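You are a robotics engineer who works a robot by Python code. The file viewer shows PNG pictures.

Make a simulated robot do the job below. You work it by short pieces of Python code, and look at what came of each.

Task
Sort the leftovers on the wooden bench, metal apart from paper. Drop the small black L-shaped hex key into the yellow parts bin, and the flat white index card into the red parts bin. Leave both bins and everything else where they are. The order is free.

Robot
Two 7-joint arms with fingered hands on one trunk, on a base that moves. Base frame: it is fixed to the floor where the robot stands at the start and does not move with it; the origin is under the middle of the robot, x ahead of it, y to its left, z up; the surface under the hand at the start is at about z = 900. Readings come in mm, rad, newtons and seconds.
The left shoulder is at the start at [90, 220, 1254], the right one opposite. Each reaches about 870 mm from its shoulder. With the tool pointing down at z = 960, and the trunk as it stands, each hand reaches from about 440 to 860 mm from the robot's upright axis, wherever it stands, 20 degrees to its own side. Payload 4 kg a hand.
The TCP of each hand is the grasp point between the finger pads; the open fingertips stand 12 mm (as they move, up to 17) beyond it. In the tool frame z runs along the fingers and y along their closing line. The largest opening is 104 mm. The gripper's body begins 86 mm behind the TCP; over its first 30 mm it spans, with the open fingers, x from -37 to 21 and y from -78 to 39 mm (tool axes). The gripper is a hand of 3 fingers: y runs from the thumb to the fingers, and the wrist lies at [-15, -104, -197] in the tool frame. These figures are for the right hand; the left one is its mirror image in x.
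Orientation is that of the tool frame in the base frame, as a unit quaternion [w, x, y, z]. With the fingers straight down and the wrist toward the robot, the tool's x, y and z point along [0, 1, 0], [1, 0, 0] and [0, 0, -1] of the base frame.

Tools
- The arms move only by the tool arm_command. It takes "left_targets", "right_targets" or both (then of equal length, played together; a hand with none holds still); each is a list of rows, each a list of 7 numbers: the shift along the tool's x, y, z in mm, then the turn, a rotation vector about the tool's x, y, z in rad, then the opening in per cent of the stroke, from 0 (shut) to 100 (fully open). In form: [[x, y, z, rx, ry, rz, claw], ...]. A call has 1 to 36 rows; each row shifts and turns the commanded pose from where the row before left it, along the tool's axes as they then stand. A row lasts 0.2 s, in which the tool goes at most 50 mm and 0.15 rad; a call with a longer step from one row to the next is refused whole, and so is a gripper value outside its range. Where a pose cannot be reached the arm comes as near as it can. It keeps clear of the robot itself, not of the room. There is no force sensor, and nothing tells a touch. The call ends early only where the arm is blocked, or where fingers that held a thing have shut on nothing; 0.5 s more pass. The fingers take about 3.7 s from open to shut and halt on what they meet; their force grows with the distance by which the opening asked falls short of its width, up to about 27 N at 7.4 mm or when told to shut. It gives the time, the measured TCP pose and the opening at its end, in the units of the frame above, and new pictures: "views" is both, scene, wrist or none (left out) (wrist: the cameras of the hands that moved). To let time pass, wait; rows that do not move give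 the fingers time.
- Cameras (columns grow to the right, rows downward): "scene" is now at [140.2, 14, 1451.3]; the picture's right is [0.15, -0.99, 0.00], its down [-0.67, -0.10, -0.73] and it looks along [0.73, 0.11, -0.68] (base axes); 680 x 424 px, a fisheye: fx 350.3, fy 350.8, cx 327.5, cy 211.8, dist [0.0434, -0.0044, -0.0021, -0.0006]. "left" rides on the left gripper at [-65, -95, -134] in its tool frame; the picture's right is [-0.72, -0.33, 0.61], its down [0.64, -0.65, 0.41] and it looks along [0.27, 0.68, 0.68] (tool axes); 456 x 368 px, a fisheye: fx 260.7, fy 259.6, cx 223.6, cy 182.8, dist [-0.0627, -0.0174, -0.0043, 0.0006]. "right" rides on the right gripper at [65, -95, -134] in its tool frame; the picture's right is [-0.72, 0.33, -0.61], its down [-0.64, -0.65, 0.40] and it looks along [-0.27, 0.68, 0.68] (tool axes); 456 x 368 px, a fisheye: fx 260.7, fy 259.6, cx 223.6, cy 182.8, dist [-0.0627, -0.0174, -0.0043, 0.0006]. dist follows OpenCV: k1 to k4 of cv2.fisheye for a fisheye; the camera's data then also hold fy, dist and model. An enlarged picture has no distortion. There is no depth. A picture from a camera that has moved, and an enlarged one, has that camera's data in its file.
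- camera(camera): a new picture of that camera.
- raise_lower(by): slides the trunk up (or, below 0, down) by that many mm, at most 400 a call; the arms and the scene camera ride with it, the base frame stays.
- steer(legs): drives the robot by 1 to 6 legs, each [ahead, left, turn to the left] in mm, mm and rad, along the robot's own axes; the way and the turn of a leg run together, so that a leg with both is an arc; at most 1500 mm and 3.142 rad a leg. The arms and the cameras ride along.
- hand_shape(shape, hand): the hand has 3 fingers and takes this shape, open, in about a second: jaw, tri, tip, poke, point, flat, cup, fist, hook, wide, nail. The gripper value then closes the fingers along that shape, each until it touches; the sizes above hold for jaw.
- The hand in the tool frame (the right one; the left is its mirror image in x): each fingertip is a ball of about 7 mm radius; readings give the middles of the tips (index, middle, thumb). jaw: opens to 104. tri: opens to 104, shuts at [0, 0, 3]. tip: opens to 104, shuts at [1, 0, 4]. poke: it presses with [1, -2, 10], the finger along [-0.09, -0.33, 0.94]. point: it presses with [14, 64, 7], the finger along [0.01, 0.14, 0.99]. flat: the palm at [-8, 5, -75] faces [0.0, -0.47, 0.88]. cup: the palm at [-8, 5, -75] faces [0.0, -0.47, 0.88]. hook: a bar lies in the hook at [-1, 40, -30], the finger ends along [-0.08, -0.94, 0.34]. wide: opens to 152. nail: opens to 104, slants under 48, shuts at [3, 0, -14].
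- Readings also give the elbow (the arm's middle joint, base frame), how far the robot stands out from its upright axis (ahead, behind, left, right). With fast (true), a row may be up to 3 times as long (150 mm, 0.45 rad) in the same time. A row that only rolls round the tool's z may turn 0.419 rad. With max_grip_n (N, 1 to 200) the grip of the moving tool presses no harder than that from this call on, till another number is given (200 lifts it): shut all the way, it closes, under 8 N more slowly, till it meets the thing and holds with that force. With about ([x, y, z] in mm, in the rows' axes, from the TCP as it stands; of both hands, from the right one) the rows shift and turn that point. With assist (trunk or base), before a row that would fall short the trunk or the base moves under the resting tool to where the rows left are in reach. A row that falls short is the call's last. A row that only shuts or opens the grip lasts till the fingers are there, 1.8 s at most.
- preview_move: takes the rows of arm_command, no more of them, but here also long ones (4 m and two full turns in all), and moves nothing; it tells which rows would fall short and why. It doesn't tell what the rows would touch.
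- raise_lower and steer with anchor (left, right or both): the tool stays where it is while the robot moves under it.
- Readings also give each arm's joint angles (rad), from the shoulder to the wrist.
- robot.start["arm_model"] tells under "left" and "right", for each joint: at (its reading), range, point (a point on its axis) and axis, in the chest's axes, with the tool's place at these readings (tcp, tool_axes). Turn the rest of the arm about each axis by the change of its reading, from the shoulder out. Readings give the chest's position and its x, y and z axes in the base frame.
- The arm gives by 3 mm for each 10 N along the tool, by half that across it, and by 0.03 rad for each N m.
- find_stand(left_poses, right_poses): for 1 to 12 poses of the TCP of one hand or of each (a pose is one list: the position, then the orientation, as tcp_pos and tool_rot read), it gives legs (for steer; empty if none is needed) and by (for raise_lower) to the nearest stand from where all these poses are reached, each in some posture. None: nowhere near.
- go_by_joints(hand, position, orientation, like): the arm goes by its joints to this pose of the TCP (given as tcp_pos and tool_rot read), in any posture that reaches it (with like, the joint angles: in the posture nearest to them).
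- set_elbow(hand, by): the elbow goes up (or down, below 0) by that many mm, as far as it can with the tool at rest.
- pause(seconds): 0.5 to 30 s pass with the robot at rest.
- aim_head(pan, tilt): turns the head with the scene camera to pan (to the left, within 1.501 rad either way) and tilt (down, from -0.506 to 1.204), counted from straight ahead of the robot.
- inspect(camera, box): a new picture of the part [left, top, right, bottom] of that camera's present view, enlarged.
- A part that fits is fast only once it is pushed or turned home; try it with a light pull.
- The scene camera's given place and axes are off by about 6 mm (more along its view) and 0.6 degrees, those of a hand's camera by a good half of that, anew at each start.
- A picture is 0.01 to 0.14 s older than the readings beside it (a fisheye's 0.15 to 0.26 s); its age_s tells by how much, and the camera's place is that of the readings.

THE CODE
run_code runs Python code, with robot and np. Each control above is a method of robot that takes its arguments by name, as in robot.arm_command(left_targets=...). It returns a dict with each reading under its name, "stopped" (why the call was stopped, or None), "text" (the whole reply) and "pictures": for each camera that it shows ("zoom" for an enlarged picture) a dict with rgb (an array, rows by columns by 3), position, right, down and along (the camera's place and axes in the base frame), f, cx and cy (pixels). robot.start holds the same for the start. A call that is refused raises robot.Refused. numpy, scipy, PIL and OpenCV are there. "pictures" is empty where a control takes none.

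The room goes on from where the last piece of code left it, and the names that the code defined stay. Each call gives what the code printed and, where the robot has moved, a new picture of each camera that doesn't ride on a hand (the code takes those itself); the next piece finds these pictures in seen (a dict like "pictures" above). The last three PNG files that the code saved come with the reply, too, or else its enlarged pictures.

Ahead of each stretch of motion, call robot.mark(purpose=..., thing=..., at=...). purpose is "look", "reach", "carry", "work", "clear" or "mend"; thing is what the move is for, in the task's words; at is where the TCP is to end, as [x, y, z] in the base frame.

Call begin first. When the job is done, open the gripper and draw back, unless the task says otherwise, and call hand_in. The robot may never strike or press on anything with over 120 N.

Request:
begin()

```text
The code runs in /workdir/runs/start0.
time: 0.0
left_tcp_pos: [550.7, 266.8, 1319.1]
left_tool_rot: [0.0, 0.708, 0.707, 0.0]
left_width: 103.6
left_shape: jaw
left_fingertips: [[-5.5, 57.4, 2.2], [11.0, 59.6, 3.4], [0.4, -58.2, 1.9]]
left_joint angles: [1.316, 1.237, -0.435, 1.799, 1.347, -1.838, 0.731]
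left_elbow: [289.4, 467.2, 1304.1]
right_tcp_pos: [486.8, -147.0, 1283.9]
right_tool_rot: [0.0, 0.707, 0.707, -0.001]
right_width: 103.4
right_shape: jaw
right_fingertips: [[6.1, 58.2, 2.9], [-11.2, 59.2, 4.1], [-0.2, -59.3, 2.0]]
right_joint angles: [1.484, 1.155, -0.648, 2.096, -1.719, 1.848, -1.958]
right_elbow: [315.2, -436.7, 1328.2]
trunk travel left (down, up): [-654.0, 286.0]
robot x, y, heading: [0.1, 0.6, 0.008]
stands out: [627.0, 304.0, 546.0, 511.0]
chest position: [1.9, -0.3, 1238.6]
chest axes: [[1.0, 0.0, -0.0026], [0.0, 1.0, -0.0004], [0.0026, 0.0004, 1.0]]
head pan, tilt: [0.155, 0.744]
at 0 s; pictures: scene
```

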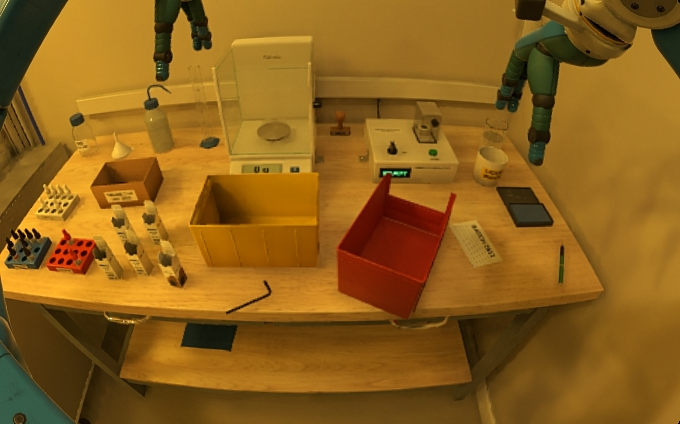

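```python
print(robot.start.keys())
for k,v in robot.start.items():
    if k not in('pictures','text'): print(k,v)
p=robot.start['pictures']['scene']
print({k:v for k,v in p.items() if k!='rgb'})
z1=robot.inspect(camera='scene',box=[205,260,305,330])
z2=robot.inspect(camera='scene',box=[430,200,530,280])
z3=robot.inspect(camera='scene',box=[170,140,480,340])
for z in (z1,z2,z3):
    print({k:(v if k!='rgb' else v.shape) for k,v in z['pictures']['zoom'].items()})
```

```text
dict_keys(['stopped', 'text', 'time', 'left_tcp_pos', 'left_tool_rot', 'left_width', 'left_shape', 'left_fingertips', 'left_joint angles', 'left_elbow', 'right_tcp_pos', 'right_tool_rot', 'right_width', 'right_shape', 'right_fingertips', 'right_joint angles', 'right_elbow', 'trunk travel left (down, up)', 'robot x, y, heading', 'stands out', 'chest position', 'chest axes', 'head pan, tilt', 'pictures', 'arm_model'])
stopped None
time 0.0
left_tcp_pos [550.7, 266.8, 1319.1]
left_tool_rot [0.0, 0.708, 0.707, 0.0]
left_width 103.6
left_shape jaw
left_fingertips [[-5.5, 57.4, 2.2], [11.0, 59.6, 3.4], [0.4, -58.2, 1.9]]
left_joint angles [1.316, 1.237, -0.435, 1.799, 1.347, -1.838, 0.731]
left_elbow [289.4, 467.2, 1304.1]
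right_tcp_pos [486.8, -147.0, 1283.9]
right_tool_rot [0.0, 0.707, 0.707, -0.001]
right_width 103.4
right_shape jaw
right_fingertips [[6.1, 58.2, 2.9], [-11.2, 59.2, 4.1], [-0.2, -59.3, 2.0]]
right_joint angles [1.484, 1.155, -0.648, 2.096, -1.719, 1.848, -1.958]
right_elbow [315.2, -436.7, 1328.2]
trunk travel left (down, up) [-654.0, 286.0]
robot x, y, heading [0.1, 0.6, 0.008]
stands out [627.0, 304.0, 546.0, 511.0]
chest position [1.9, -0.3, 1238.6]
chest axes [[1.0, 0.0, -0.0026], [0.0, 1.0, -0.0004], [0.0026, 0.0004, 1.0]]
head pan, tilt [0.155, 0.744]
arm_model {'left': {'at': [1.3158, 1.23831, -0.43441, 1.79856, 1.3467, -1.83818, 0.73094], 'range': [[-1.15192, 2.96706], [-0.40143, 2.56563], [-2.56563, 2.56563], [0.03491, 2.51327], [-2.86234, 2.86234], [-2.00713, 2.00713], [-3.00197, 3.00197]], 'point': [[66.8, 154.5, 1.1], [86.8, 220.0, 15.9], [141.7, 298.2, 25.3], [286.5, 466.5, 67.7], [349.1, 421.1, 141.2], [438.8, 281.0, 281.5], [472.1, 281.0, 237.7]], 'axis': [[0.0008, -0.9552, -0.2959], [0.2499, -0.2863, 0.925], [-0.5718, -0.8145, -0.0976], [0.6036, -0.3372, -0.7225], [-0.4121, 0.6439, -0.6447], [-0.5314, -0.7446, -0.404], [-0.605, -0.0003, 0.7962]], 'slides': [False, False, False, False, False, False, False], 'tcp': [544.0, 266.0, 84.7], 'tool_axes': [[-0.0003, 1.0, 0.0001], [1.0, 0.0003, 0.004], [0.004, 0.0001, -1.0]]}, 'right': {'at': [1.48266, 1.15488, -0.64699, 2.09666, -1.7188, 1.84883, -1.95896], 'range': [[-1.15192, 2.96706], [-0.40143, 2.56563], [-2.56563, 2.56563], [0.03491, 2.51327], [-2.86234, 2.86234], [-2.00713, 2.00713], [-3.00197, 3.00197]], 'point': [[66.8, -155.5, 1.0], [87.4, -219.9, 19.0], [150.1, -290.7, 35.3], [312.1, -438.0, 91.3], [349.5, -357.0, 149.8], [376.4, -163.3, 245.3], [409.7, -163.3, 201.5]], 'axis': [[-0.0008, -0.9554, 0.2952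], [-0.0856, -0.294, -0.952], [0.6533, -0.738, 0.1692], [-0.5486, -0.3074, 0.7775], [0.1234, 0.89, 0.4389], [-0.737, 0.3784, -0.5601], [0.6052, 0.0004, -0.7961]], 'slides': [False, False, False, False, False, False, False], 'tcp': [481.7, -148.1, 48.5], 'tool_axes': [[-0.0003, 1.0, 0.0002], [1.0, 0.0003, 0.0042], [0.0042, 0.0002, -1.0]]}}
{'position': array([ 140.2,   14. , 1451.3]), 'right': array([ 0.1539, -0.9881,  0.    ]), 'down': array([-0.6703, -0.1044, -0.7347]), 'along': array([ 0.726 ,  0.1131, -0.6784]), 'f': 350.3, 'cx': 327.5, 'cy': 211.8, 'fy': 350.8, 'dist': array([ 0.0434, -0.0044, -0.0021, -0.0006]), 'model': 'fisheye', 'age_s': 0.182}
{'position': array([ 140.2,   14. , 1451.3]), 'right': array([ 0.1539, -0.9881,  0.    ]), 'down': array([-0.6703, -0.1044, -0.7347]), 'along': array([ 0.726 ,  0.1131, -0.6784]), 'f': 2186.8, 'cx': 821.5, 'cy': -207.3, 'age_s': 0.182, 'rgb': (680, 680, 3)}
{'position': array([ 140.2,   14. , 1451.3]), 'right': array([ 0.1539, -0.9881,  0.    ]), 'down': array([-0.6703, -0.1044, -0.7347]), 'along': array([ 0.726 ,  0.1131, -0.6784]), 'f': 1946.4, 'cx': -584.5, 'cy': 163.8, 'age_s': 0.182, 'rgb': (680, 680, 3)}
{'position': array([ 140.2,   14. , 1451.3]), 'right': array([ 0.1539, -0.9881,  0.    ]), 'down': array([-0.6703, -0.1044, -0.7347]), 'along': array([ 0.726 ,  0.1131, -0.6784]), 'f': 693.7, 'cx': 346.1, 'cy': 275.5, 'age_s': 0.182, 'rgb': (680, 680, 3)}
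at 0 s; pictures: 002_zoom.png, 003_zoom.png, 004_zoom.png
```

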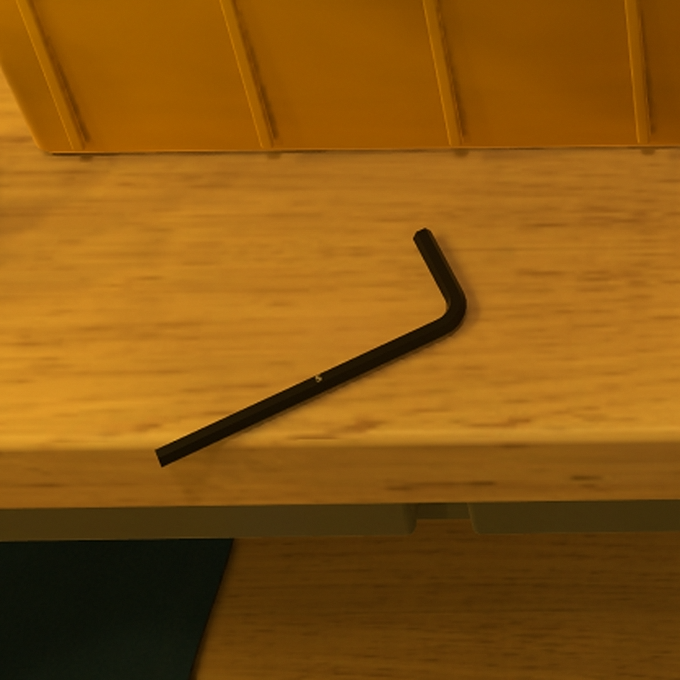

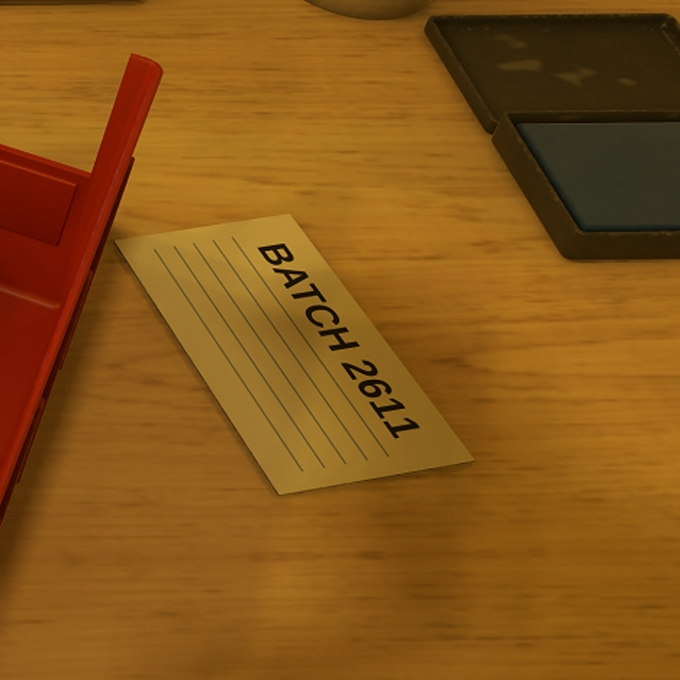

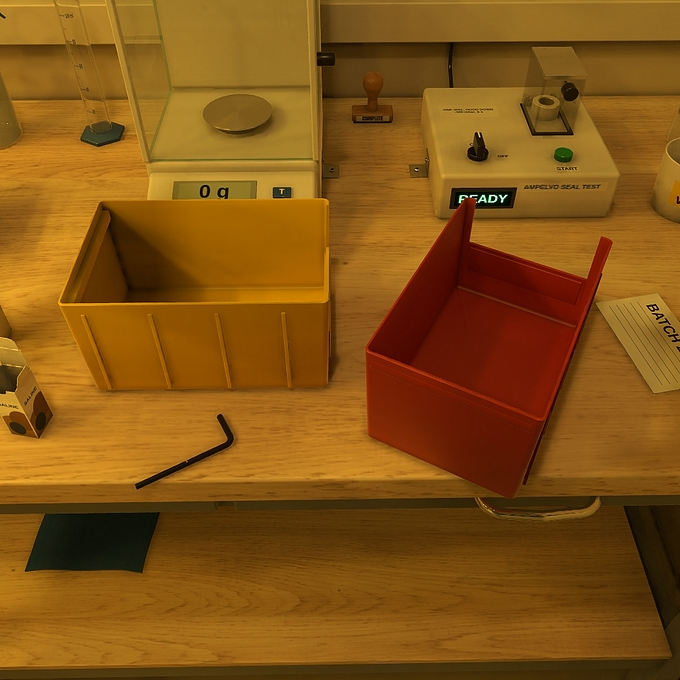

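```python
import cv2
from PIL import Image
from scipy.spatial.transform import Rotation as Rot
np.set_printoptions(precision=3,suppress=True,linewidth=160)
def ray(p,u,v):
    if p.get('model')=='fisheye':
        K=np.array([[p['f'],0,p['cx']],[0,p['fy'],p['cy']],[0,0,1.]])
        x,y=cv2.fisheye.undistortPoints(np.array([[[u,v]]],float),K,np.array(p['dist'],float))[0,0]
    else:
        x=(u-p['cx'])/p['f'];y=(v-p['cy'])/p.get('fy',p['f'])
    d=np.array(p['along'])+x*np.array(p['right'])+y*np.array(p['down'])
    return d/np.linalg.norm(d)
def onz(p,u,v,z=900):
    d=ray(p,u,v);o=np.array(p['position']);return o+d*(z-o[2])/d[2]
def proj(p,P):
    q=np.array(P,float)-p['position'];c=np.array([q@p['right'],q@p['down'],q@p['along']])
    if p.get('model')=='fisheye':
        r=np.hypot(c[0],c[1]);th=np.arctan2(r,c[2]);k=p['dist'];td=th*(1+k[0]*th**2+k[1]*th**4+k[2]*th**6+k[3]*th**8)
        return np.array([p['cx']+p['f']*td*c[0]/r,p['cy']+p['fy']*td*c[1]/r])
    return np.array([p['cx']+p['f']*c[0]/c[2],p['cy']+p['f']*c[1]/c[2]])
Z1,Z2,Z3=[z['pictures']['zoom'] for z in (z1,z2,z3)]
S0=robot.start['pictures']['scene']
print('key',[onz(Z1,*q,902.5) for q in [(160,458),(320,381),(457,318),(422,234)]])
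print('edge',[onz(Z1,*q) for q in [(0,447),(680,438)]])
print('ybin base',[onz(Z1,*q) for q in [(50,153),(680,147)]])
card=np.array([onz(Z2,*q) for q in [(115,241),(290,214),(474,461),(280,494)]]);print(card,np.linalg.norm(card-np.roll(card,1,0),axis=1))
print('edge',[onz(S0,*q) for q in [(10,295),(200,311),(330,311),(450,307),(550,298),(603,291),(520,150)]])
print('red base',[onz(Z3,*q) for q in [(369,436),(512,497)]])
print('pen',[onz(S0,*q) for q in [(562,244),(561,283)]])
z4=robot.inspect(camera='scene',box=[380,160,620,360]);Z4=z4['pictures']['zoom']
cl=robot.camera(camera='left');cr=robot.camera(camera='right')
L0=cl['pictures']['left'];R0=cr['pictures']['right']
Image.fromarray(Z4['rgb']).save('a.png')
Image.fromarray(L0['rgb']).resize((912,736),Image.LANCZOS).save('b.png')
Image.fromarray(R0['rgb']).resize((912,736),Image.LANCZOS).save('c.png')
```

```text
key [array([429.542, 245.365, 902.5  ]), array([459.926, 209.211, 902.5  ]), array([486.428, 176.236, 902.5  ]), array([513.706, 194.935, 902.5  ])]
edge [array([427.215, 292.07 , 900.   ]), array([459.355, 104.054, 900.   ])]
ybin base [array([527.248, 320.526, 900.   ]), array([560.15 , 124.699, 900.   ])]
[[ 728.263 -177.791  900.   ]
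 [ 755.148 -249.683  900.   ]
 [ 633.455 -292.962  900.   ]
 [ 607.472 -221.804  900.   ]] [128.56   76.754 129.159  75.754]
edge [array([331.14 , 798.573, 900.   ]), array([424.501, 298.95 , 900.   ]), array([469.98 ,  60.804, 900.   ]), array([ 505.762, -161.659,  900.   ]), array([ 542.737, -386.458,  900.   ]), array([ 568.146, -539.975,  900.   ]), array([1120.253, -469.206,  900.   ])]
red base [array([514.494,  50.602, 900.   ]), array([471.573, -80.526, 900.   ])]
pen [array([ 704.309, -469.611,  900.   ]), array([ 584.238, -426.847,  900.   ])]
at 0 s; pictures: a.png, b.png, c.png
```

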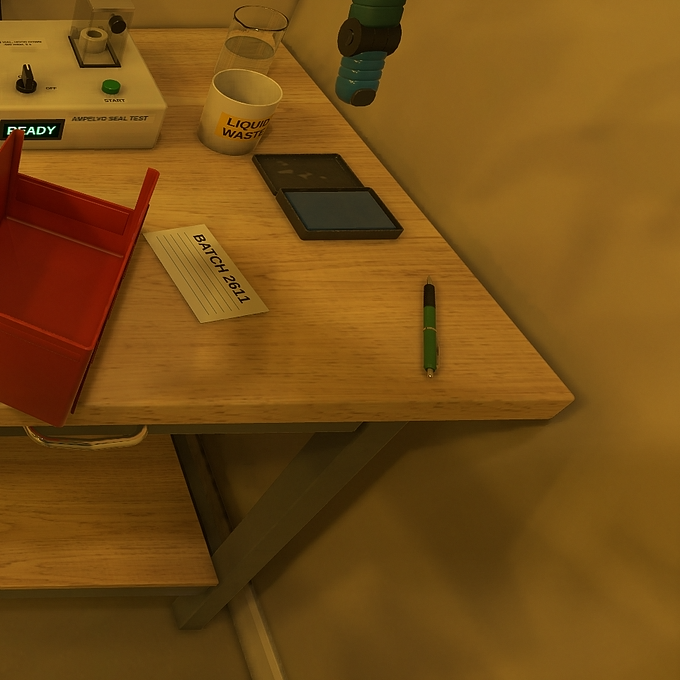

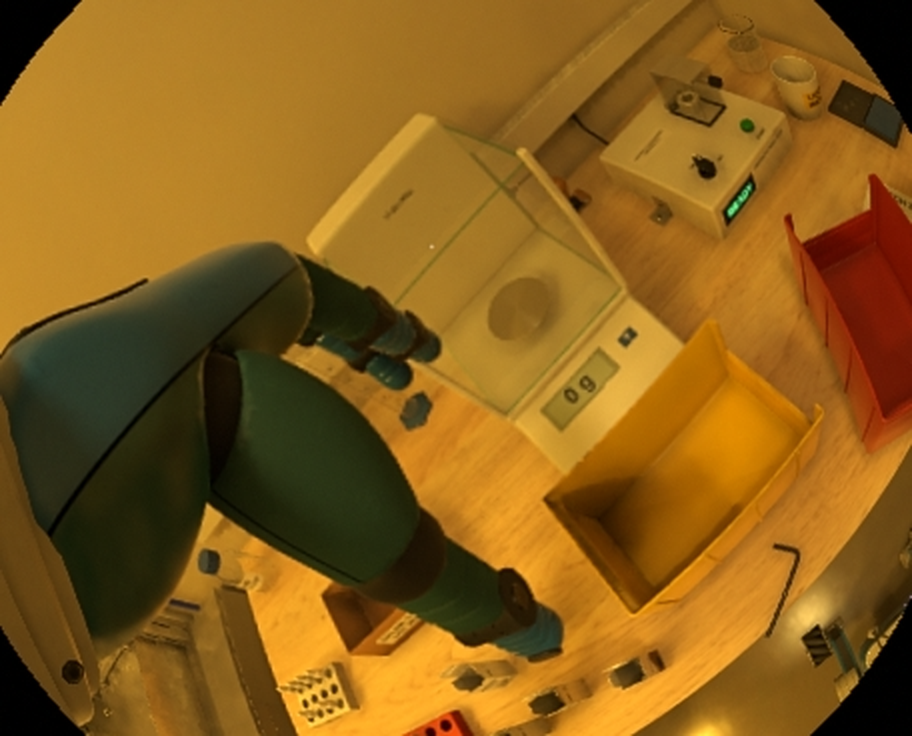

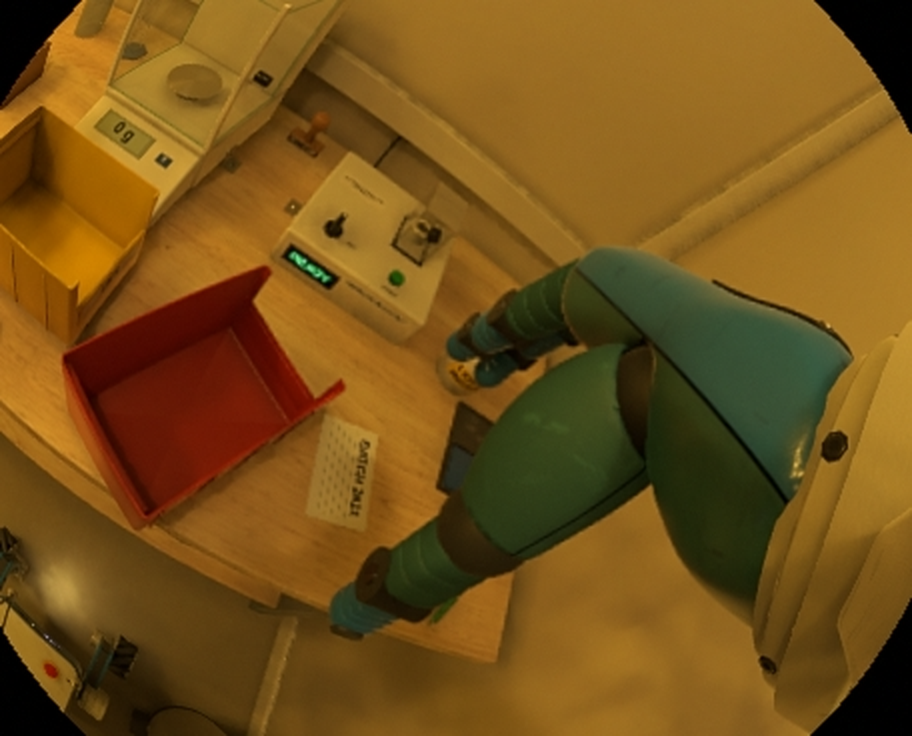

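```python
def zoom(cam,box,fn=None):
    p=robot.inspect(camera=cam,box=[int(b) for b in box])['pictures']['zoom']
    if fn: Image.fromarray(p['rgb']).save(fn)
    return p
ZL=zoom('left',[355,260,425,330],'a.png')
ZR=zoom('right',[135,200,210,275],'b.png')
ZR2=zoom('right',[10,110,200,300],'c.png')
print(ZL['rgb'].shape,ZR['rgb'].shape)
```

```text
(456, 456, 3) (456, 456, 3)
at 0 s; pictures: a.png, b.png, c.png
```

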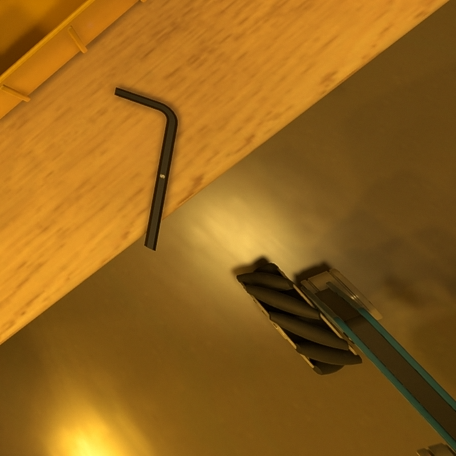

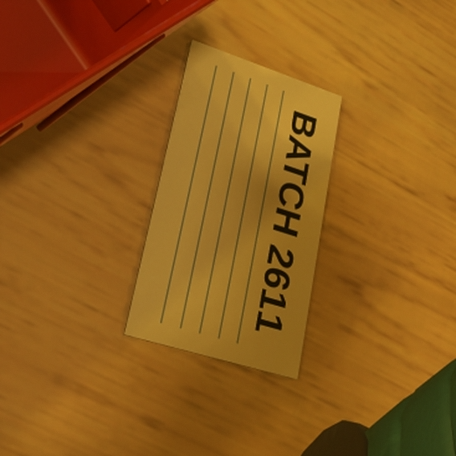

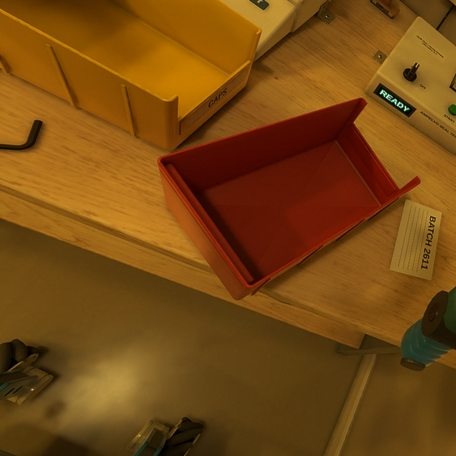

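```python
def tri(*obs):
    A=np.zeros((3,3));b=np.zeros(3);L=[]
    for p,(u,v) in obs:
        d=ray(p,u,v);M=np.eye(3)-np.outer(d,d);A+=M;b+=M@p['position'];L.append((M,p['position']))
    X=np.linalg.solve(A,b);return X,[round(float(np.linalg.norm(M@(X-o))),1) for M,o in L]
print('key')
for a,b in [((159.5,458),(150,248)),((319,379),(162,176)),((421,233),(116,91.5))]:
    print(tri((Z1,a),(ZL,b)))
print(tri((Z1,(421,233)),(ZL,(116,91.5)),(ZR2,(38,121))),tri((ZL,(116,91.5)),(ZR2,(38,121))))
print('card')
C=[]
for a,b in zip([(115,241),(290,214),(474,461),(280,494)],[(191.5,40.5),(341.5,95),(297.5,378.5),(124.5,333.5)]):
    t=tri((Z2,a),(ZR,b));print(t,onz(ZR,*b));C.append(onz(ZR,*b))
C=np.array(C);print(np.linalg.norm(C-np.roll(C,1,0),axis=1))
print('red top')
for a,b in [((367,348),(159,159)),((545,422),(248,289)),((471,198),(364,99)),((607,238),(418,179))]:
    print(tri((Z3,a),(ZR2,b)))
print('red base',tri((Z3,(512,497)),(ZR2,(238,299))))
print('yellow top')
for a,b in [((60,303),(636/2,612/2)),((100,201),(545/2,498/2)),((328,199),(714/2,321/2)),((328,302),(820/2,406/2))]:
    print(tri((Z3,a),(L0,b)))
print(tri((Z3,(328,302)),(ZR2,(176,98))),tri((Z3,(328,199)),(ZR2,(260,30))))
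print(L0['position'],R0['position'])
```

```text
key
(array([425.508, 243.66 , 909.176]), [1.1, 1.1])
(array([454.476, 206.957, 912.15 ]), [0.8, 0.8])
(array([506.7  , 192.072, 913.034]), [0.3, 0.3])
(array([507.997, 192.187, 911.836]), [0.3, 1.3, 1.6]) (array([507.997, 191.939, 912.696]), [1.4, 1.4])
card
(array([ 700.123, -169.121,  926.197]), [0.5, 0.5]) [ 716.333 -174.327  900.   ]
(array([ 723.19 , -236.078,  928.629]), [0.1, 0.1]) [ 742.532 -245.293  900.   ]
(array([ 611.899, -278.888,  924.168]), [0.6, 0.6]) [ 622.78  -287.994  900.   ]
(array([ 588.233, -211.185,  922.938]), [0.8, 0.8]) [ 597.565 -216.427  900.   ]
[126.009  75.648 127.137  75.88 ]
red top
(array([ 507.187,   54.695, 1032.24 ]), [0.6, 0.6])
(array([ 456.244,  -80.217, 1033.517]), [2.4, 2.4])
(array([ 714.159,  -23.26 , 1037.871]), [0.5, 0.5])
(array([ 661.892, -146.827, 1045.034]), [0.0, 0.0])
red base (array([463.544, -77.309, 913.952]), [0.9, 0.9])
yellow top
(array([ 520.245,  320.326, 1029.259]), [1.8, 1.8])
(array([ 662.251,  343.837, 1031.535]), [3.1, 3.1])
(array([ 687.186,  116.682, 1041.356]), [0.8, 0.8])
(array([ 559.174,   93.621, 1027.663]), [1.7, 1.7])
(array([ 566.958,   97.858, 1019.877]), [1.7, 1.7]) (array([ 693.712,  117.702, 1034.631]), [1.4, 1.4])
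[ 455.9  202.2 1453.4] [ 392.7  -80.4 1417.1]
at 0 s; pictures: none, as the robot has not moved
```

```python
print('wall/floor',[onz(S0,*q,0) for q in [(476,392),(484,420)]],[onz(Z4,*q,0) for q in [(215,615),(243,678)]])
print('edge R cam',[onz(R0,*q) for q in [(497/2,661/2),(400/2,640/2),(516/2,573/2)]])
print('edge L cam',[onz(ZL,*q) for q in [(0,344),(449,0)]],'key L',[onz(ZL,*q,903) for q in [(150,248),(162,176),(172,115),(116,91.5)]])
def q2R(q): return Rot.from_quat([q[1],q[2],q[3],q[0]]).as_matrix()
def R2q(R): x,y,z,w=Rot.from_matrix(R).as_quat();return [w,x,y,z]
DOWN=np.array([[0,1,0],[1,0,0],[0,0,-1.]]).T
def ori(yaw,pitch=0,roll=0):
    # pitch: tool z swung from down toward ahead
    return Rot.from_euler('z',yaw,degrees=True).as_matrix()@Rot.from_euler('y',-pitch,degrees=True).as_matrix()@DOWN@Rot.from_euler('z',roll,degrees=True).as_matrix()
cmd={h:[np.array(robot.start[h+'_tcp_pos']),q2R(robot.start[h+'_tool_rot']),100.] for h in('left','right')}
def seg(a,b,n,ease=True):
    out=[];rv=Rot.from_matrix(a[1].T@b[1]).as_rotvec()
    for i in range(1,n+1):
        t=i/n;s=(0.5*t+0.5*(3*t*t-2*t**3)) if ease else t
        out.append([np.array(a[0])+(np.array(b[0])-a[0])*s,a[1]@Rot.from_rotvec(rv*s).as_matrix(),a[2]+(b[2]-a[2])*t])
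    return out
def rows(a,poses):
    r=[]
    for b in poses:
        r.append([float(x) for x in [*(a[1].T@(np.array(b[0])-a[0])),*Rot.from_matrix(a[1].T@b[1]).as_rotvec(),b[2]]]);a=b
    return r
def prev(h,poses,a=None):
    r=robot.preview_move(**{h+'_targets':rows(a or cmd[h],poses)});print(r['text']);return r
A=[np.array([466,198,960.]),ori(39.5),15];B=[np.array([466,198,893.]),ori(39.5),15]
Cc=[np.array([480,198,1080.]),ori(39.5),15];D=[np.array([615,220,1080.]),ori(39.5),15];E=[np.array([615,220,980.]),ori(60),15]
r=prev('left',seg(cmd['left'],A,12)+[B,Cc,D,E]);print(r.keys())
a=[np.array([688,-225,960.]),ori(17),30];b=[np.array([688,-225,909.]),ori(17),30];c=[np.array([560,-262,909.]),ori(17),30]
d=[np.array([520,-275,960.]),ori(17,30),30];e=[np.array([450,-295,900.]),ori(17,90),30];f=[np.array([500,-280,900.]),ori(17,90),30]
r=prev('right',seg(cmd['right'],a,10)+[b,c]+seg(c,d,4)+seg(d,e,8)+[f])
```

```text
wall/floor [array([ 667.507, -548.264,    0.   ]), array([ 541.085, -578.283,    0.   ])] [array([ 659.071, -517.071,    0.   ]), array([ 561.776, -547.986,   -0.   ])]
edge R cam [array([ 561.97 , -536.292,  900.   ]), array([ 527.838, -385.392,  900.   ]), array([ 695.835, -517.994,  900.   ])]
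edge L cam [array([412.106, 373.195, 900.   ]), array([467.468,   8.082, 900.   ])] key L [array([424.603, 245.079, 903.   ]), array([454.037, 207.74 , 903.   ]), array([480.327, 174.526, 903.   ]), array([507.51 , 192.105, 903.   ])]
every row is in reach
left fingertips at the last pose, as now bent (base frame): [[648.0, 267.0, 978.0], [633.0, 276.0, 977.0], [584.0, 169.0, 979.0]]
dict_keys(['stopped', 'text', 'every row is in reach', 'left fingertips at the last pose, as now bent (base frame)', 'pictures'])
every row is in reach
right fingertips at the last pose, as now bent (base frame): [[502.0, -274.0, 959.0], [508.0, -290.0, 960.0], [503.0, -279.0, 842.0]]
at 0 s; pictures: scene
```

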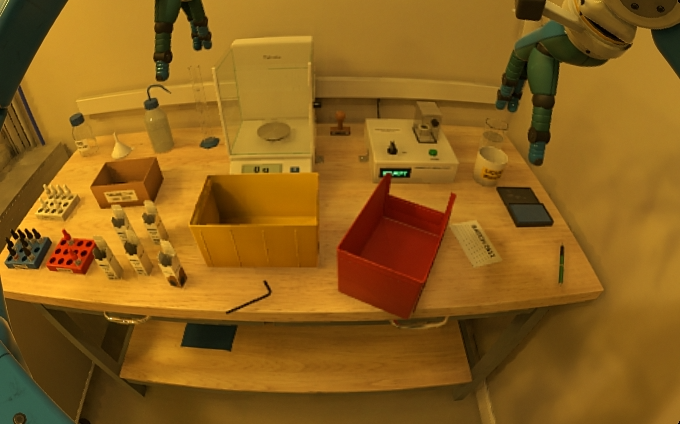

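```python
def show(r,h):
    print('t',r['time'],'stopped',r['stopped'])
    for k in('tcp_pos','tool_rot','width','fingertips','joint angles','elbow'): print(' ',k,r[h+'_'+k])
    print('  cmd',cmd[h][0],cmd[h][2],'rot err',Rot.from_matrix(cmd[h][1].T@q2R(r[h+'_tool_rot'])).as_rotvec(),'out',r['stands out'],'chest',r['chest position'])
def go(h,poses,views='wrist',**kw):
    global last
    rr=rows(cmd[h],poses)
    r=robot.arm_command(**{h+'_targets':rr},views=views,**kw);last=r
    cmd[h]=[np.array(poses[-1][0],float),poses[-1][1],poses[-1][2]]
    show(r,h)
    if r['stopped']: print(r['text'])
    return r
def bez(a,ctrl,b,n,rot_span=(0,1),grip_span=(0,1)):
    P=[np.array(a[0],float)]+[np.array(c,float) for c in ctrl]+[np.array(b[0],float)]
    rv=Rot.from_matrix(a[1].T@b[1]).as_rotvec();out=[]
    for i in range(1,n+1):
        t=i/n;s=0.5*t+0.5*(3*t*t-2*t**3);Q=P
        while len(Q)>1: Q=[(1-s)*Q[j]+s*Q[j+1] for j in range(len(Q)-1)]
        u=np.clip((t-rot_span[0])/(rot_span[1]-rot_span[0]),0,1);u=0.5*u+0.5*(3*u*u-2*u**3)
        g=np.clip((t-grip_span[0])/(grip_span[1]-grip_span[0]),0,1)
        out.append([Q[0],a[1]@Rot.from_rotvec(rv*u).as_matrix(),a[2]+(b[2]-a[2])*g])
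    return out
def sv(p,fn,s=2): Image.fromarray(p['rgb']).resize((p['rgb'].shape[1]*s,p['rgb'].shape[0]*s),Image.LANCZOS).save(fn)
robot.mark(purpose='reach',thing='hex key',at=[463,197,895])
r=robot.hand_shape(shape='nail',hand='left');print(r['text'])
A=[np.array([462,198,945.]),ori(38.3),16]
r=go('left',bez(cmd['left'],[[470,204,1240],[458,195,1100]],A,17,rot_span=(0,.7),grip_span=(0,.9)))
sv(r['pictures']['left'],'a.png')
Zs=zoom('scene',[190,200,330,340],'b.png')
```

```text
time: 0.9
left_tcp_pos: [550.9, 267.1, 1319.4]
left_tool_rot: [0.0, 0.708, 0.707, -0.001]
left_width: 98.4
left_shape: nail
left_fingertips: [[-1.5, 57.9, 2.1], [8.7, -4.0, -42.3], [0.4, -58.2, 1.9]]
left_joint angles: [1.316, 1.237, -0.435, 1.796, 1.347, -1.84, 0.73]
left_elbow: [289.4, 467.2, 1304.1]
right_tcp_pos: [487.2, -146.6, 1283.6]
right_tool_rot: [0.0, 0.707, 0.707, -0.001]
right_width: 103.4
right_shape: jaw
right_fingertips: [[6.1, 58.2, 2.9], [-11.2, 59.2, 4.1], [-0.2, -59.3, 2.0]]
right_joint angles: [1.484, 1.154, -0.649, 2.094, -1.719, 1.848, -1.96]
right_elbow: [318.8, -435.9, 1328.2]
trunk travel left (down, up): [-654.0, 286.0]
robot x, y, heading: [0.1, 0.6, 0.008]
stands out: [618.0, 304.0, 546.0, 511.0]
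chest position: [1.8, -0.4, 1238.6]
chest axes: [[1.0, 0.0, -0.0025], [0.0, 1.0, -0.0004], [0.0025, 0.0004, 1.0]]
head pan, tilt: [0.155, 0.744]
t 5.4 stopped None
  tcp_pos [460.7, 196.5, 946.5]
  tool_rot [-0.001, 0.437, 0.9, 0.001]
  width 17.1
  fingertips [[-2.4, 15.3, -13.8], [8.2, -3.8, -47.1], [-2.7, -15.9, -14.7]]
  joint angles [1.117, 1.11, -1.37, 2.339, 0.74, -1.749, 2.145]
  elbow [311.8, 452.1, 1211.5]
  cmd [462. 198. 945.] 16.0 rot err [-0.001  0.003  0.002] out [564.0, 304.0, 523.0, 510.0] chest [3.3, 0.6, 1233.9]
at 5 s; pictures: scene, a.png, b.png
```

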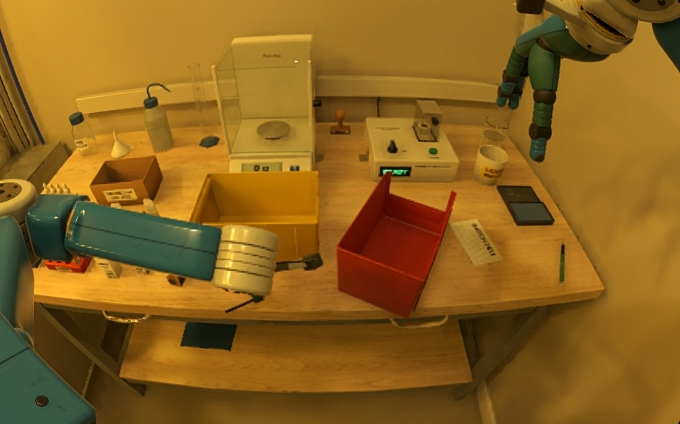

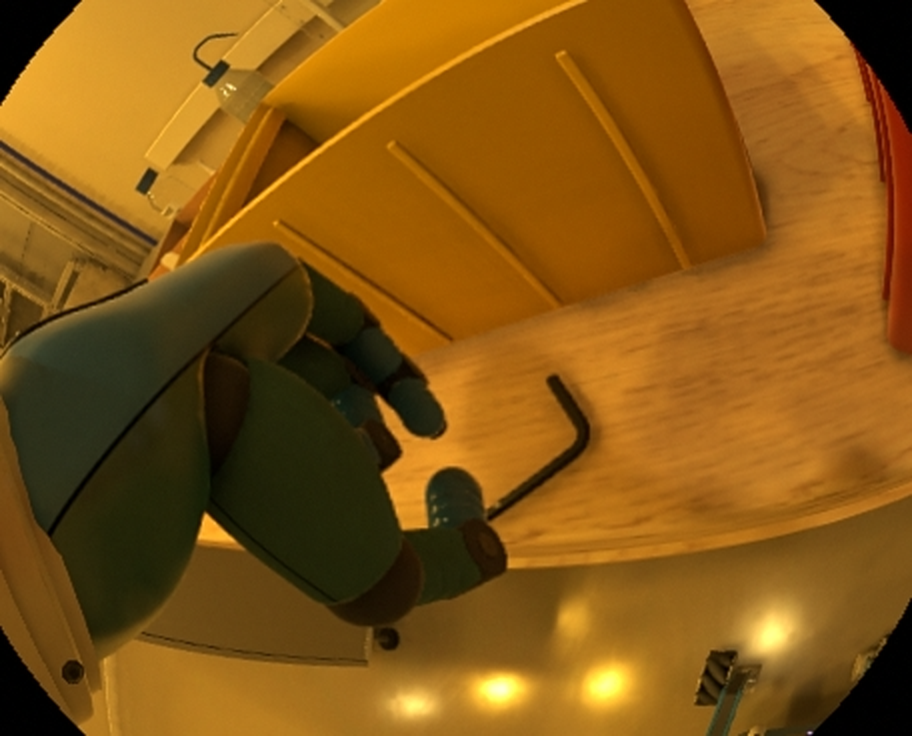

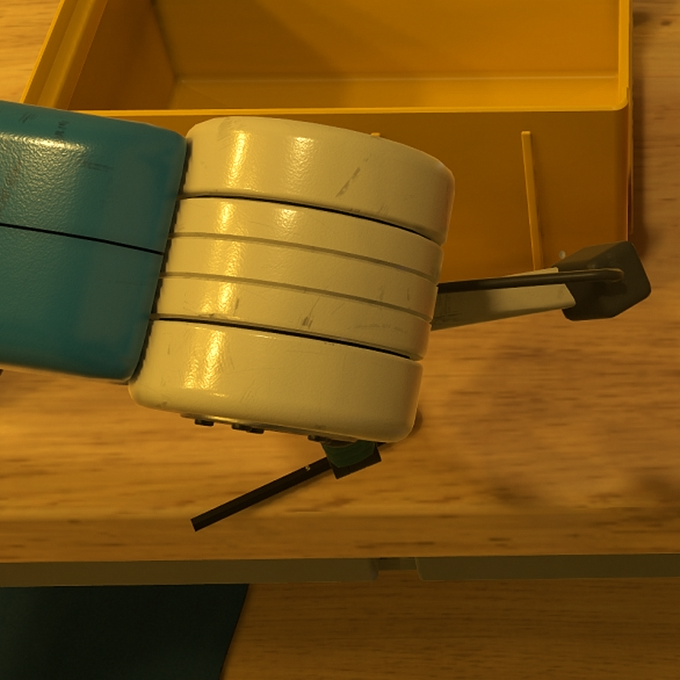

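```python
L1=r['pictures']['left'];rL1=r
ZL1=zoom('left',[185,170,310,295])
from PIL import ImageDraw
def tips(r,h): return np.array(r[h+'_tcp_pos'])+np.array(r[h+'_fingertips'])@q2R(r[h+'_tool_rot']).T
def mark(p,pts,fn,s=2,rad=None):
    im=Image.fromarray(p['rgb']).resize((p['rgb'].shape[1]*s,p['rgb'].shape[0]*s),Image.LANCZOS);d=ImageDraw.Draw(im)
    for P in pts:
        u,v=(proj(p,P)+.5)*s-.5;d.ellipse([u-2,v-2,u+2,v+2],outline='red')
        if rad:
            q=rad*p['f']*s/((np.array(P)-p['position'])@p['along']);d.ellipse([u-q,v-q,u+q,v+q],outline='cyan')
    im.save(fn)
T=tips(r,'left');print(T,L1['position'])
mark(ZL1,T[[0,2]],'a.png',rad=7)
sv(ZL,'b.png')
```

```text
[[474.22  204.039 960.308]
 [452.686 200.468 993.618]
 [449.889 184.506 961.178]] [ 425.7   86.9 1080.4]
at 5 s; pictures: a.png, b.png
```

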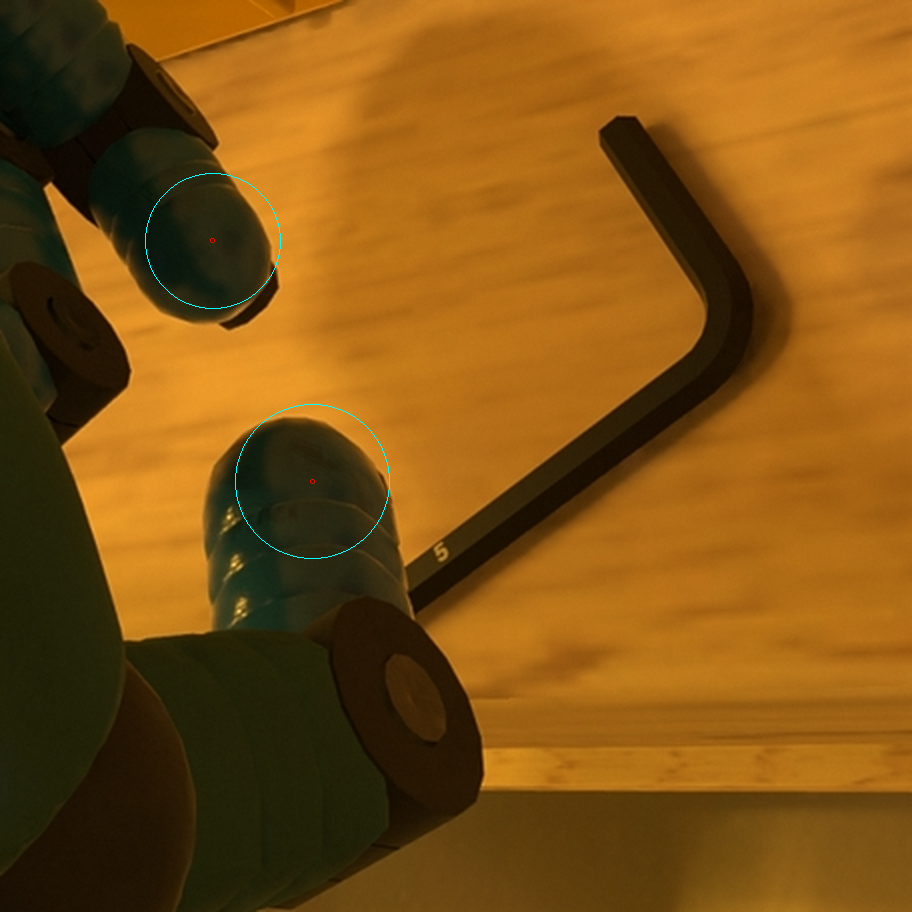

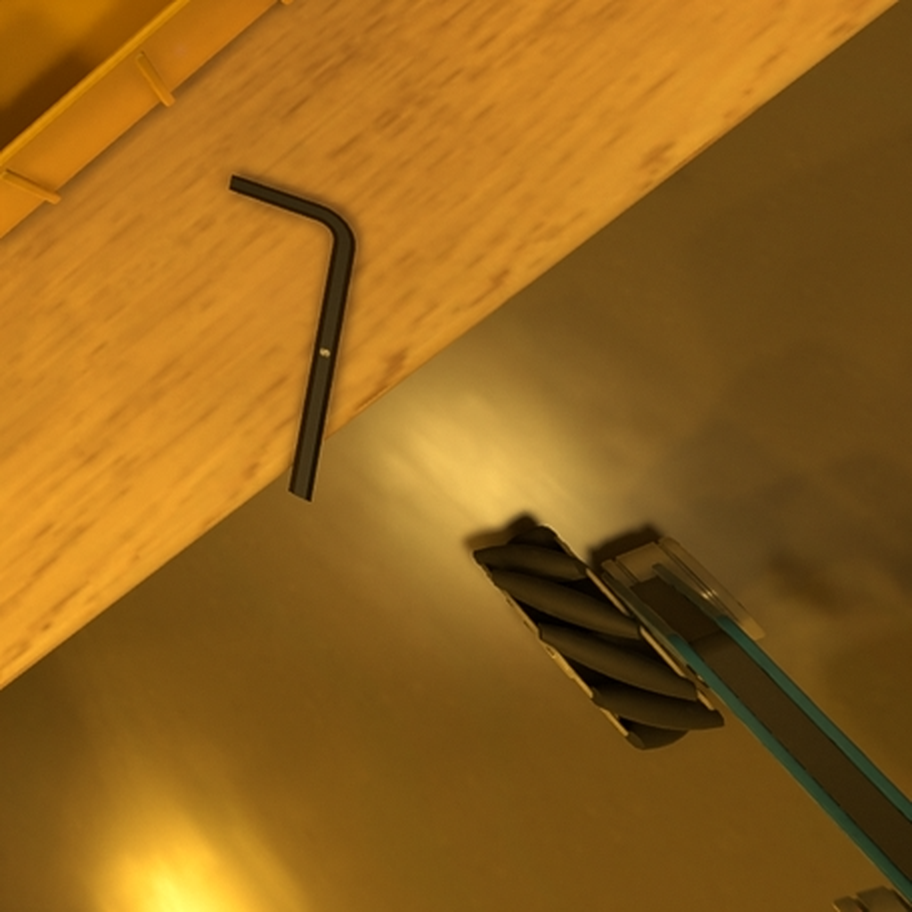

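```python
from scipy.optimize import least_squares
def adj(p,x):
    M=np.array([p['right'],p['down'],p['along']]).T;q=dict(p);q['position']=p['position']+M@x[:3]
    M2=M@Rot.from_rotvec(x[3:6]).as_matrix();q['right'],q['down'],q['along']=M2.T;return q
h2=lambda u,v:((u+.5)/2-.5,(v+.5)/2-.5)
print(tri((ZL,h2(324.5,352.5)),(ZL1,h2(441,552))),tri((ZL,h2(231,183)),(ZL1,h2(624,117))))
obs=[('l',ZL,h2(324.5,352.5),'five'),('l',ZL1,h2(441,552),'five'),('s',Z1,(319,379),'five'),
('l',ZL,h2(231,183),'short'),('l',ZL1,h2(625,117),'short'),('s',Z1,(422,229),'short'),('r',ZR2,(38,120.5),'short'),
('l',ZL,h2(300,497),'long'),('s',Z1,(157,453),'long'),
('l',ZL1,h2(203,254),T[0]),('l',ZL1,h2(303,496),T[2])]
for i,(a,b) in enumerate(zip([(115,241),(290,214),(474,461),(280,494)],[(191.5,40.5),(341.5,95),(297.5,378.5),(124.5,333.5)])):
    obs+=[('s',Z2,a,'c%d'%i),('r',ZR,b,'c%d'%i)]
hts={'five':5,'short':5,'long':5,'c0':.4,'c1':.4,'c2':.4,'c3':.4}
def bundle(obs,hts,zprior=None):
    names=list(hts);x0=[0]*18+[900]
    for n in names:
        o=[o for o in obs if isinstance(o[3],str) and o[3]==n][0];x0+=list(onz(o[1],*o[2])[:2])
    def un(x): return {'s':x[:6],'l':x[6:12],'r':x[12:18]},{n:np.array([*x[19+2*i:21+2*i],x[18]+hts[n]]) for i,n in enumerate(names)}
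    def f(x):
        c,P=un(x);e=[c['s']/[4,4,7,.007,.007,.007],c['l']/[2,2,3.5,.004,.004,.004],c['r']/[2,2,3.5,.004,.004,.004]]
        for k,p,uv,n in obs:
            q=adj(p,c[k]);X=P[n] if isinstance(n,str) else n;d=ray(q,*uv);w=X-q['position'];e.append((w-d*(w@d))/(0.3+np.linalg.norm(w)*.001))
        if zprior: e.append([(x[18]-zprior[0])/zprior[1]])
        return np.concatenate(e)
    s=least_squares(f,np.array(x0,float),x_scale='jac');c,P=un(s.x);cov=np.linalg.inv(s.jac.T@s.jac)
    print('z',s.x[18],'+-',cov[18,18]**.5,'cost',s.cost);print(c);print(P);return c,P,s.x[18]
cal,P,zt=bundle(obs,hts)
q=adj(ZL1,cal['l'])
k1=onz(q,*h2(441,552),zt+5);k2=onz(q,*h2(690,362),zt+5);print(k1,k2,np.degrees(np.arctan2(*(k2-k1)[[1,0]]))+90)
print('edge',onz(q,*h2(490,700),zt),onz(q,*h2(900,700),zt))
```

```text
(array([453.805, 207.769, 905.792]), [0.2, 0.2]) (array([509.234, 191.458, 904.329]), [1.8, 1.8])
z 902.0749027313204 +- 2.5301665036748973 cost 8.78890159836743
{'s': array([ 0.987,  1.198,  3.363, -0.005,  0.003,  0.008]), 'l': array([ 0.412, -0.735,  2.608,  0.001,  0.002, -0.004]), 'r': array([ 1.034,  1.372,  1.307, -0.001,  0.003, -0.004])}
{'five': array([455.522, 205.785, 907.075]), 'short': array([510.418, 189.404, 907.075]), 'long': array([427.196, 242.197, 907.075]), 'c0': array([ 715.238, -177.994,  902.475]), 'c1': array([ 741.305, -248.705,  902.475]), 'c2': array([ 622.148, -291.076,  902.475]), 'c3': array([ 597.001, -220.238,  902.475])}
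[455.128 206.305 907.075] [478.906 176.355 907.075] 38.447381367603946
edge [439.642 199.841 902.075] [445.707 152.505 902.075]
at 5 s; pictures: none, as the robot has not moved
```

```python
B=[np.array([462.4,200.2,892.5]),ori(38.3),16]
ps=[[np.array([462.3,199.5,928.]),ori(38.3),16]]+[[np.array([462.4,200.2,z]),ori(38.3),16] for z in (911,901,896,892.5)]
r=go('left',ps);T=tips(r,'left');print(T)
ZL2=zoom('left',[180,165,290,275]);mark(adj(ZL2,cal['l']),[T[0],T[2],P['five'],P['short']],'a.png')
```

```text
t 6.9 stopped None
  tcp_pos [461.5, 198.7, 894.3]
  tool_rot [-0.001, 0.437, 0.9, 0.001]
  width 17.1
  fingertips [[-3.5, 16.6, -13.9], [8.2, -3.8, -47.1], [-2.7, -15.9, -14.7]]
  joint angles [1.028, 1.058, -1.435, 2.262, 0.604, -1.693, 2.161]
  elbow [304.7, 448.4, 1177.6]
  cmd [462.4 200.2 892.5] 16 rot err [-0.001  0.003  0.002] out [564.0, 304.0, 519.0, 510.0] chest [3.2, 0.6, 1233.9]
[[476.722 206.178 908.206]
 [453.486 202.668 941.418]
 [450.689 186.706 908.978]]
at 7 s; pictures: scene, a.png
```

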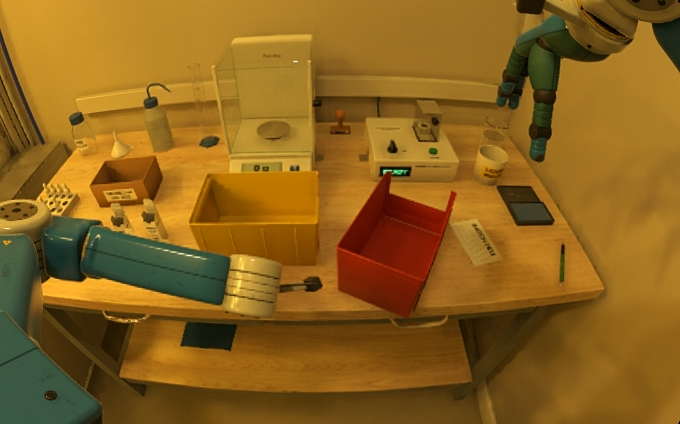

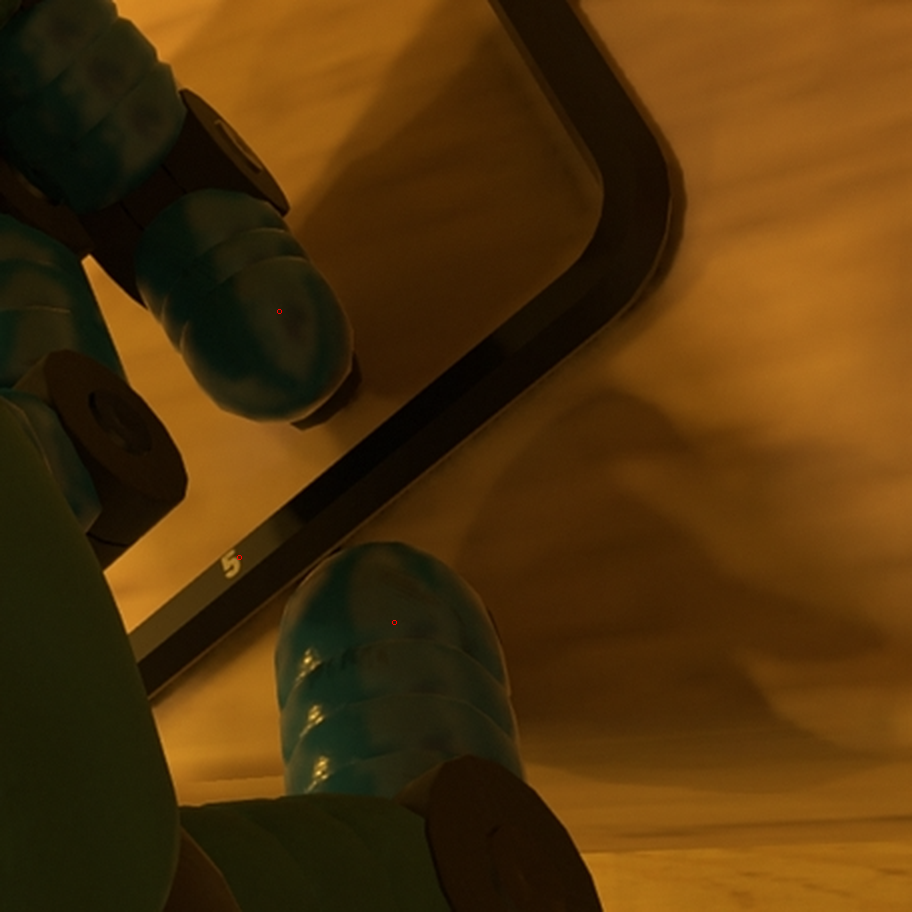

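```python
T2=T.copy()
Tn=np.array(r['left_tcp_pos'])+np.array([[-2.9,15.9,-13.9],[-2.7,-15.9,-14.7]])@q2R(r['left_tool_rot']).T
obs2=obs+[('l',ZL2,h2(231,564),'five'),('l',ZL2,h2(269,337),Tn[0]),('l',ZL2,h2(385,638),Tn[1])]
cal,P,zt=bundle(obs2,hts)
print(tri((adj(ZL2,cal['l']),h2(231,564)),(adj(ZL1,cal['l']),h2(441,552))))
zz=zoom('left',[200,195,250,245]);im=(np.clip((zz['rgb']/255.)**.6,0,1)*255).astype('uint8');Image.fromarray(im).resize((912,912),Image.LANCZOS).save('a.png')
```

```text
z 903.0612998673048 +- 2.0753426293341657 cost 14.291619864227762
{'s': array([ 1.241,  1.   ,  3.891, -0.004,  0.004,  0.008]), 'l': array([ 0.681, -1.351,  2.719,  0.001,  0.003, -0.004]), 'r': array([ 1.146,  1.36 ,  1.504, -0.001,  0.003, -0.004])}
{'five': array([455.655, 205.044, 908.061]), 'short': array([510.54 , 188.586, 908.061]), 'long': array([427.439, 241.388, 908.061]), 'c0': array([ 714.918, -178.106,  903.461]), 'c1': array([ 740.935, -248.703,  903.461]), 'c2': array([ 621.965, -290.957,  903.461]), 'c3': array([ 596.871, -220.235,  903.461])}
(array([455.527, 205.516, 907.806]), [0.1, 0.1])
at 7 s; pictures: a.png
```

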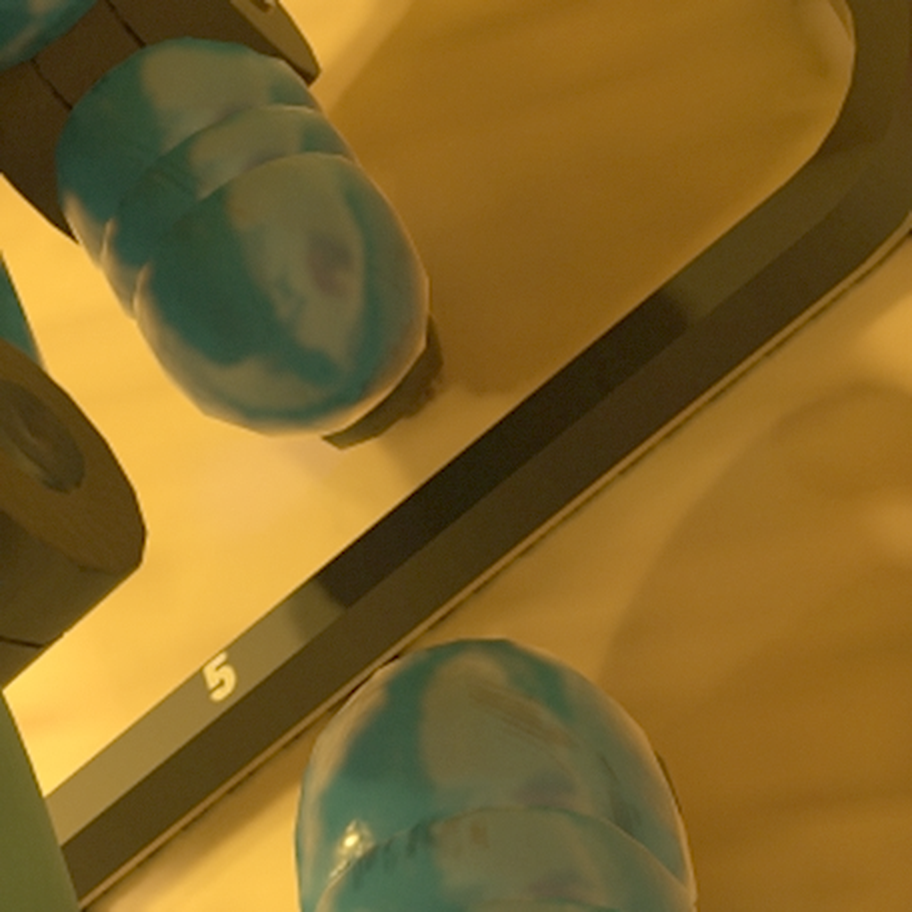

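```python
p0=cmd['left'][0].copy()
r=go('left',[[p0,ori(38.3),0]],max_grip_n=5)
print(r['text'][:300])
zz=zoom('left',[180,165,290,275]);im=(np.clip((zz['rgb']/255.)**.6,0,1)*255).astype('uint8');Image.fromarray(im).resize((912,912),Image.LANCZOS).save('a.png')
```

```text
t 8.6 stopped None
  tcp_pos [461.6, 198.6, 894.0]
  tool_rot [-0.001, 0.437, 0.9, 0.001]
  width 0.2
  fingertips [[-3.9, 4.2, -14.4], [9.0, -4.2, -51.5], [-2.8, -11.6, -15.2]]
  joint angles [1.028, 1.056, -1.435, 2.262, 0.604, -1.693, 2.161]
  elbow [304.7, 448.4, 1177.6]
  cmd [462.4 200.2 892.5] 0 rot err [-0.001  0.003  0.002] out [564.0, 304.0, 519.0, 510.0] chest [3.3, 0.6, 1233.9]
time: 8.6
left_tcp_pos: [461.6, 198.6, 894.0]
left_tool_rot: [-0.001, 0.437, 0.9, 0.001]
left_width: 0.2
left_shape: nail
left_fingertips: [[-3.9, 4.2, -14.4], [9.0, -4.2, -51.5], [-2.8, -11.6, -15.2]]
left_joint angles: [1.028, 1.056, -1.435, 2.262, 0.604, -1.693, 2.161]
left_elbow: [304.7, 448.4,
at 9 s; pictures: scene, a.png
```

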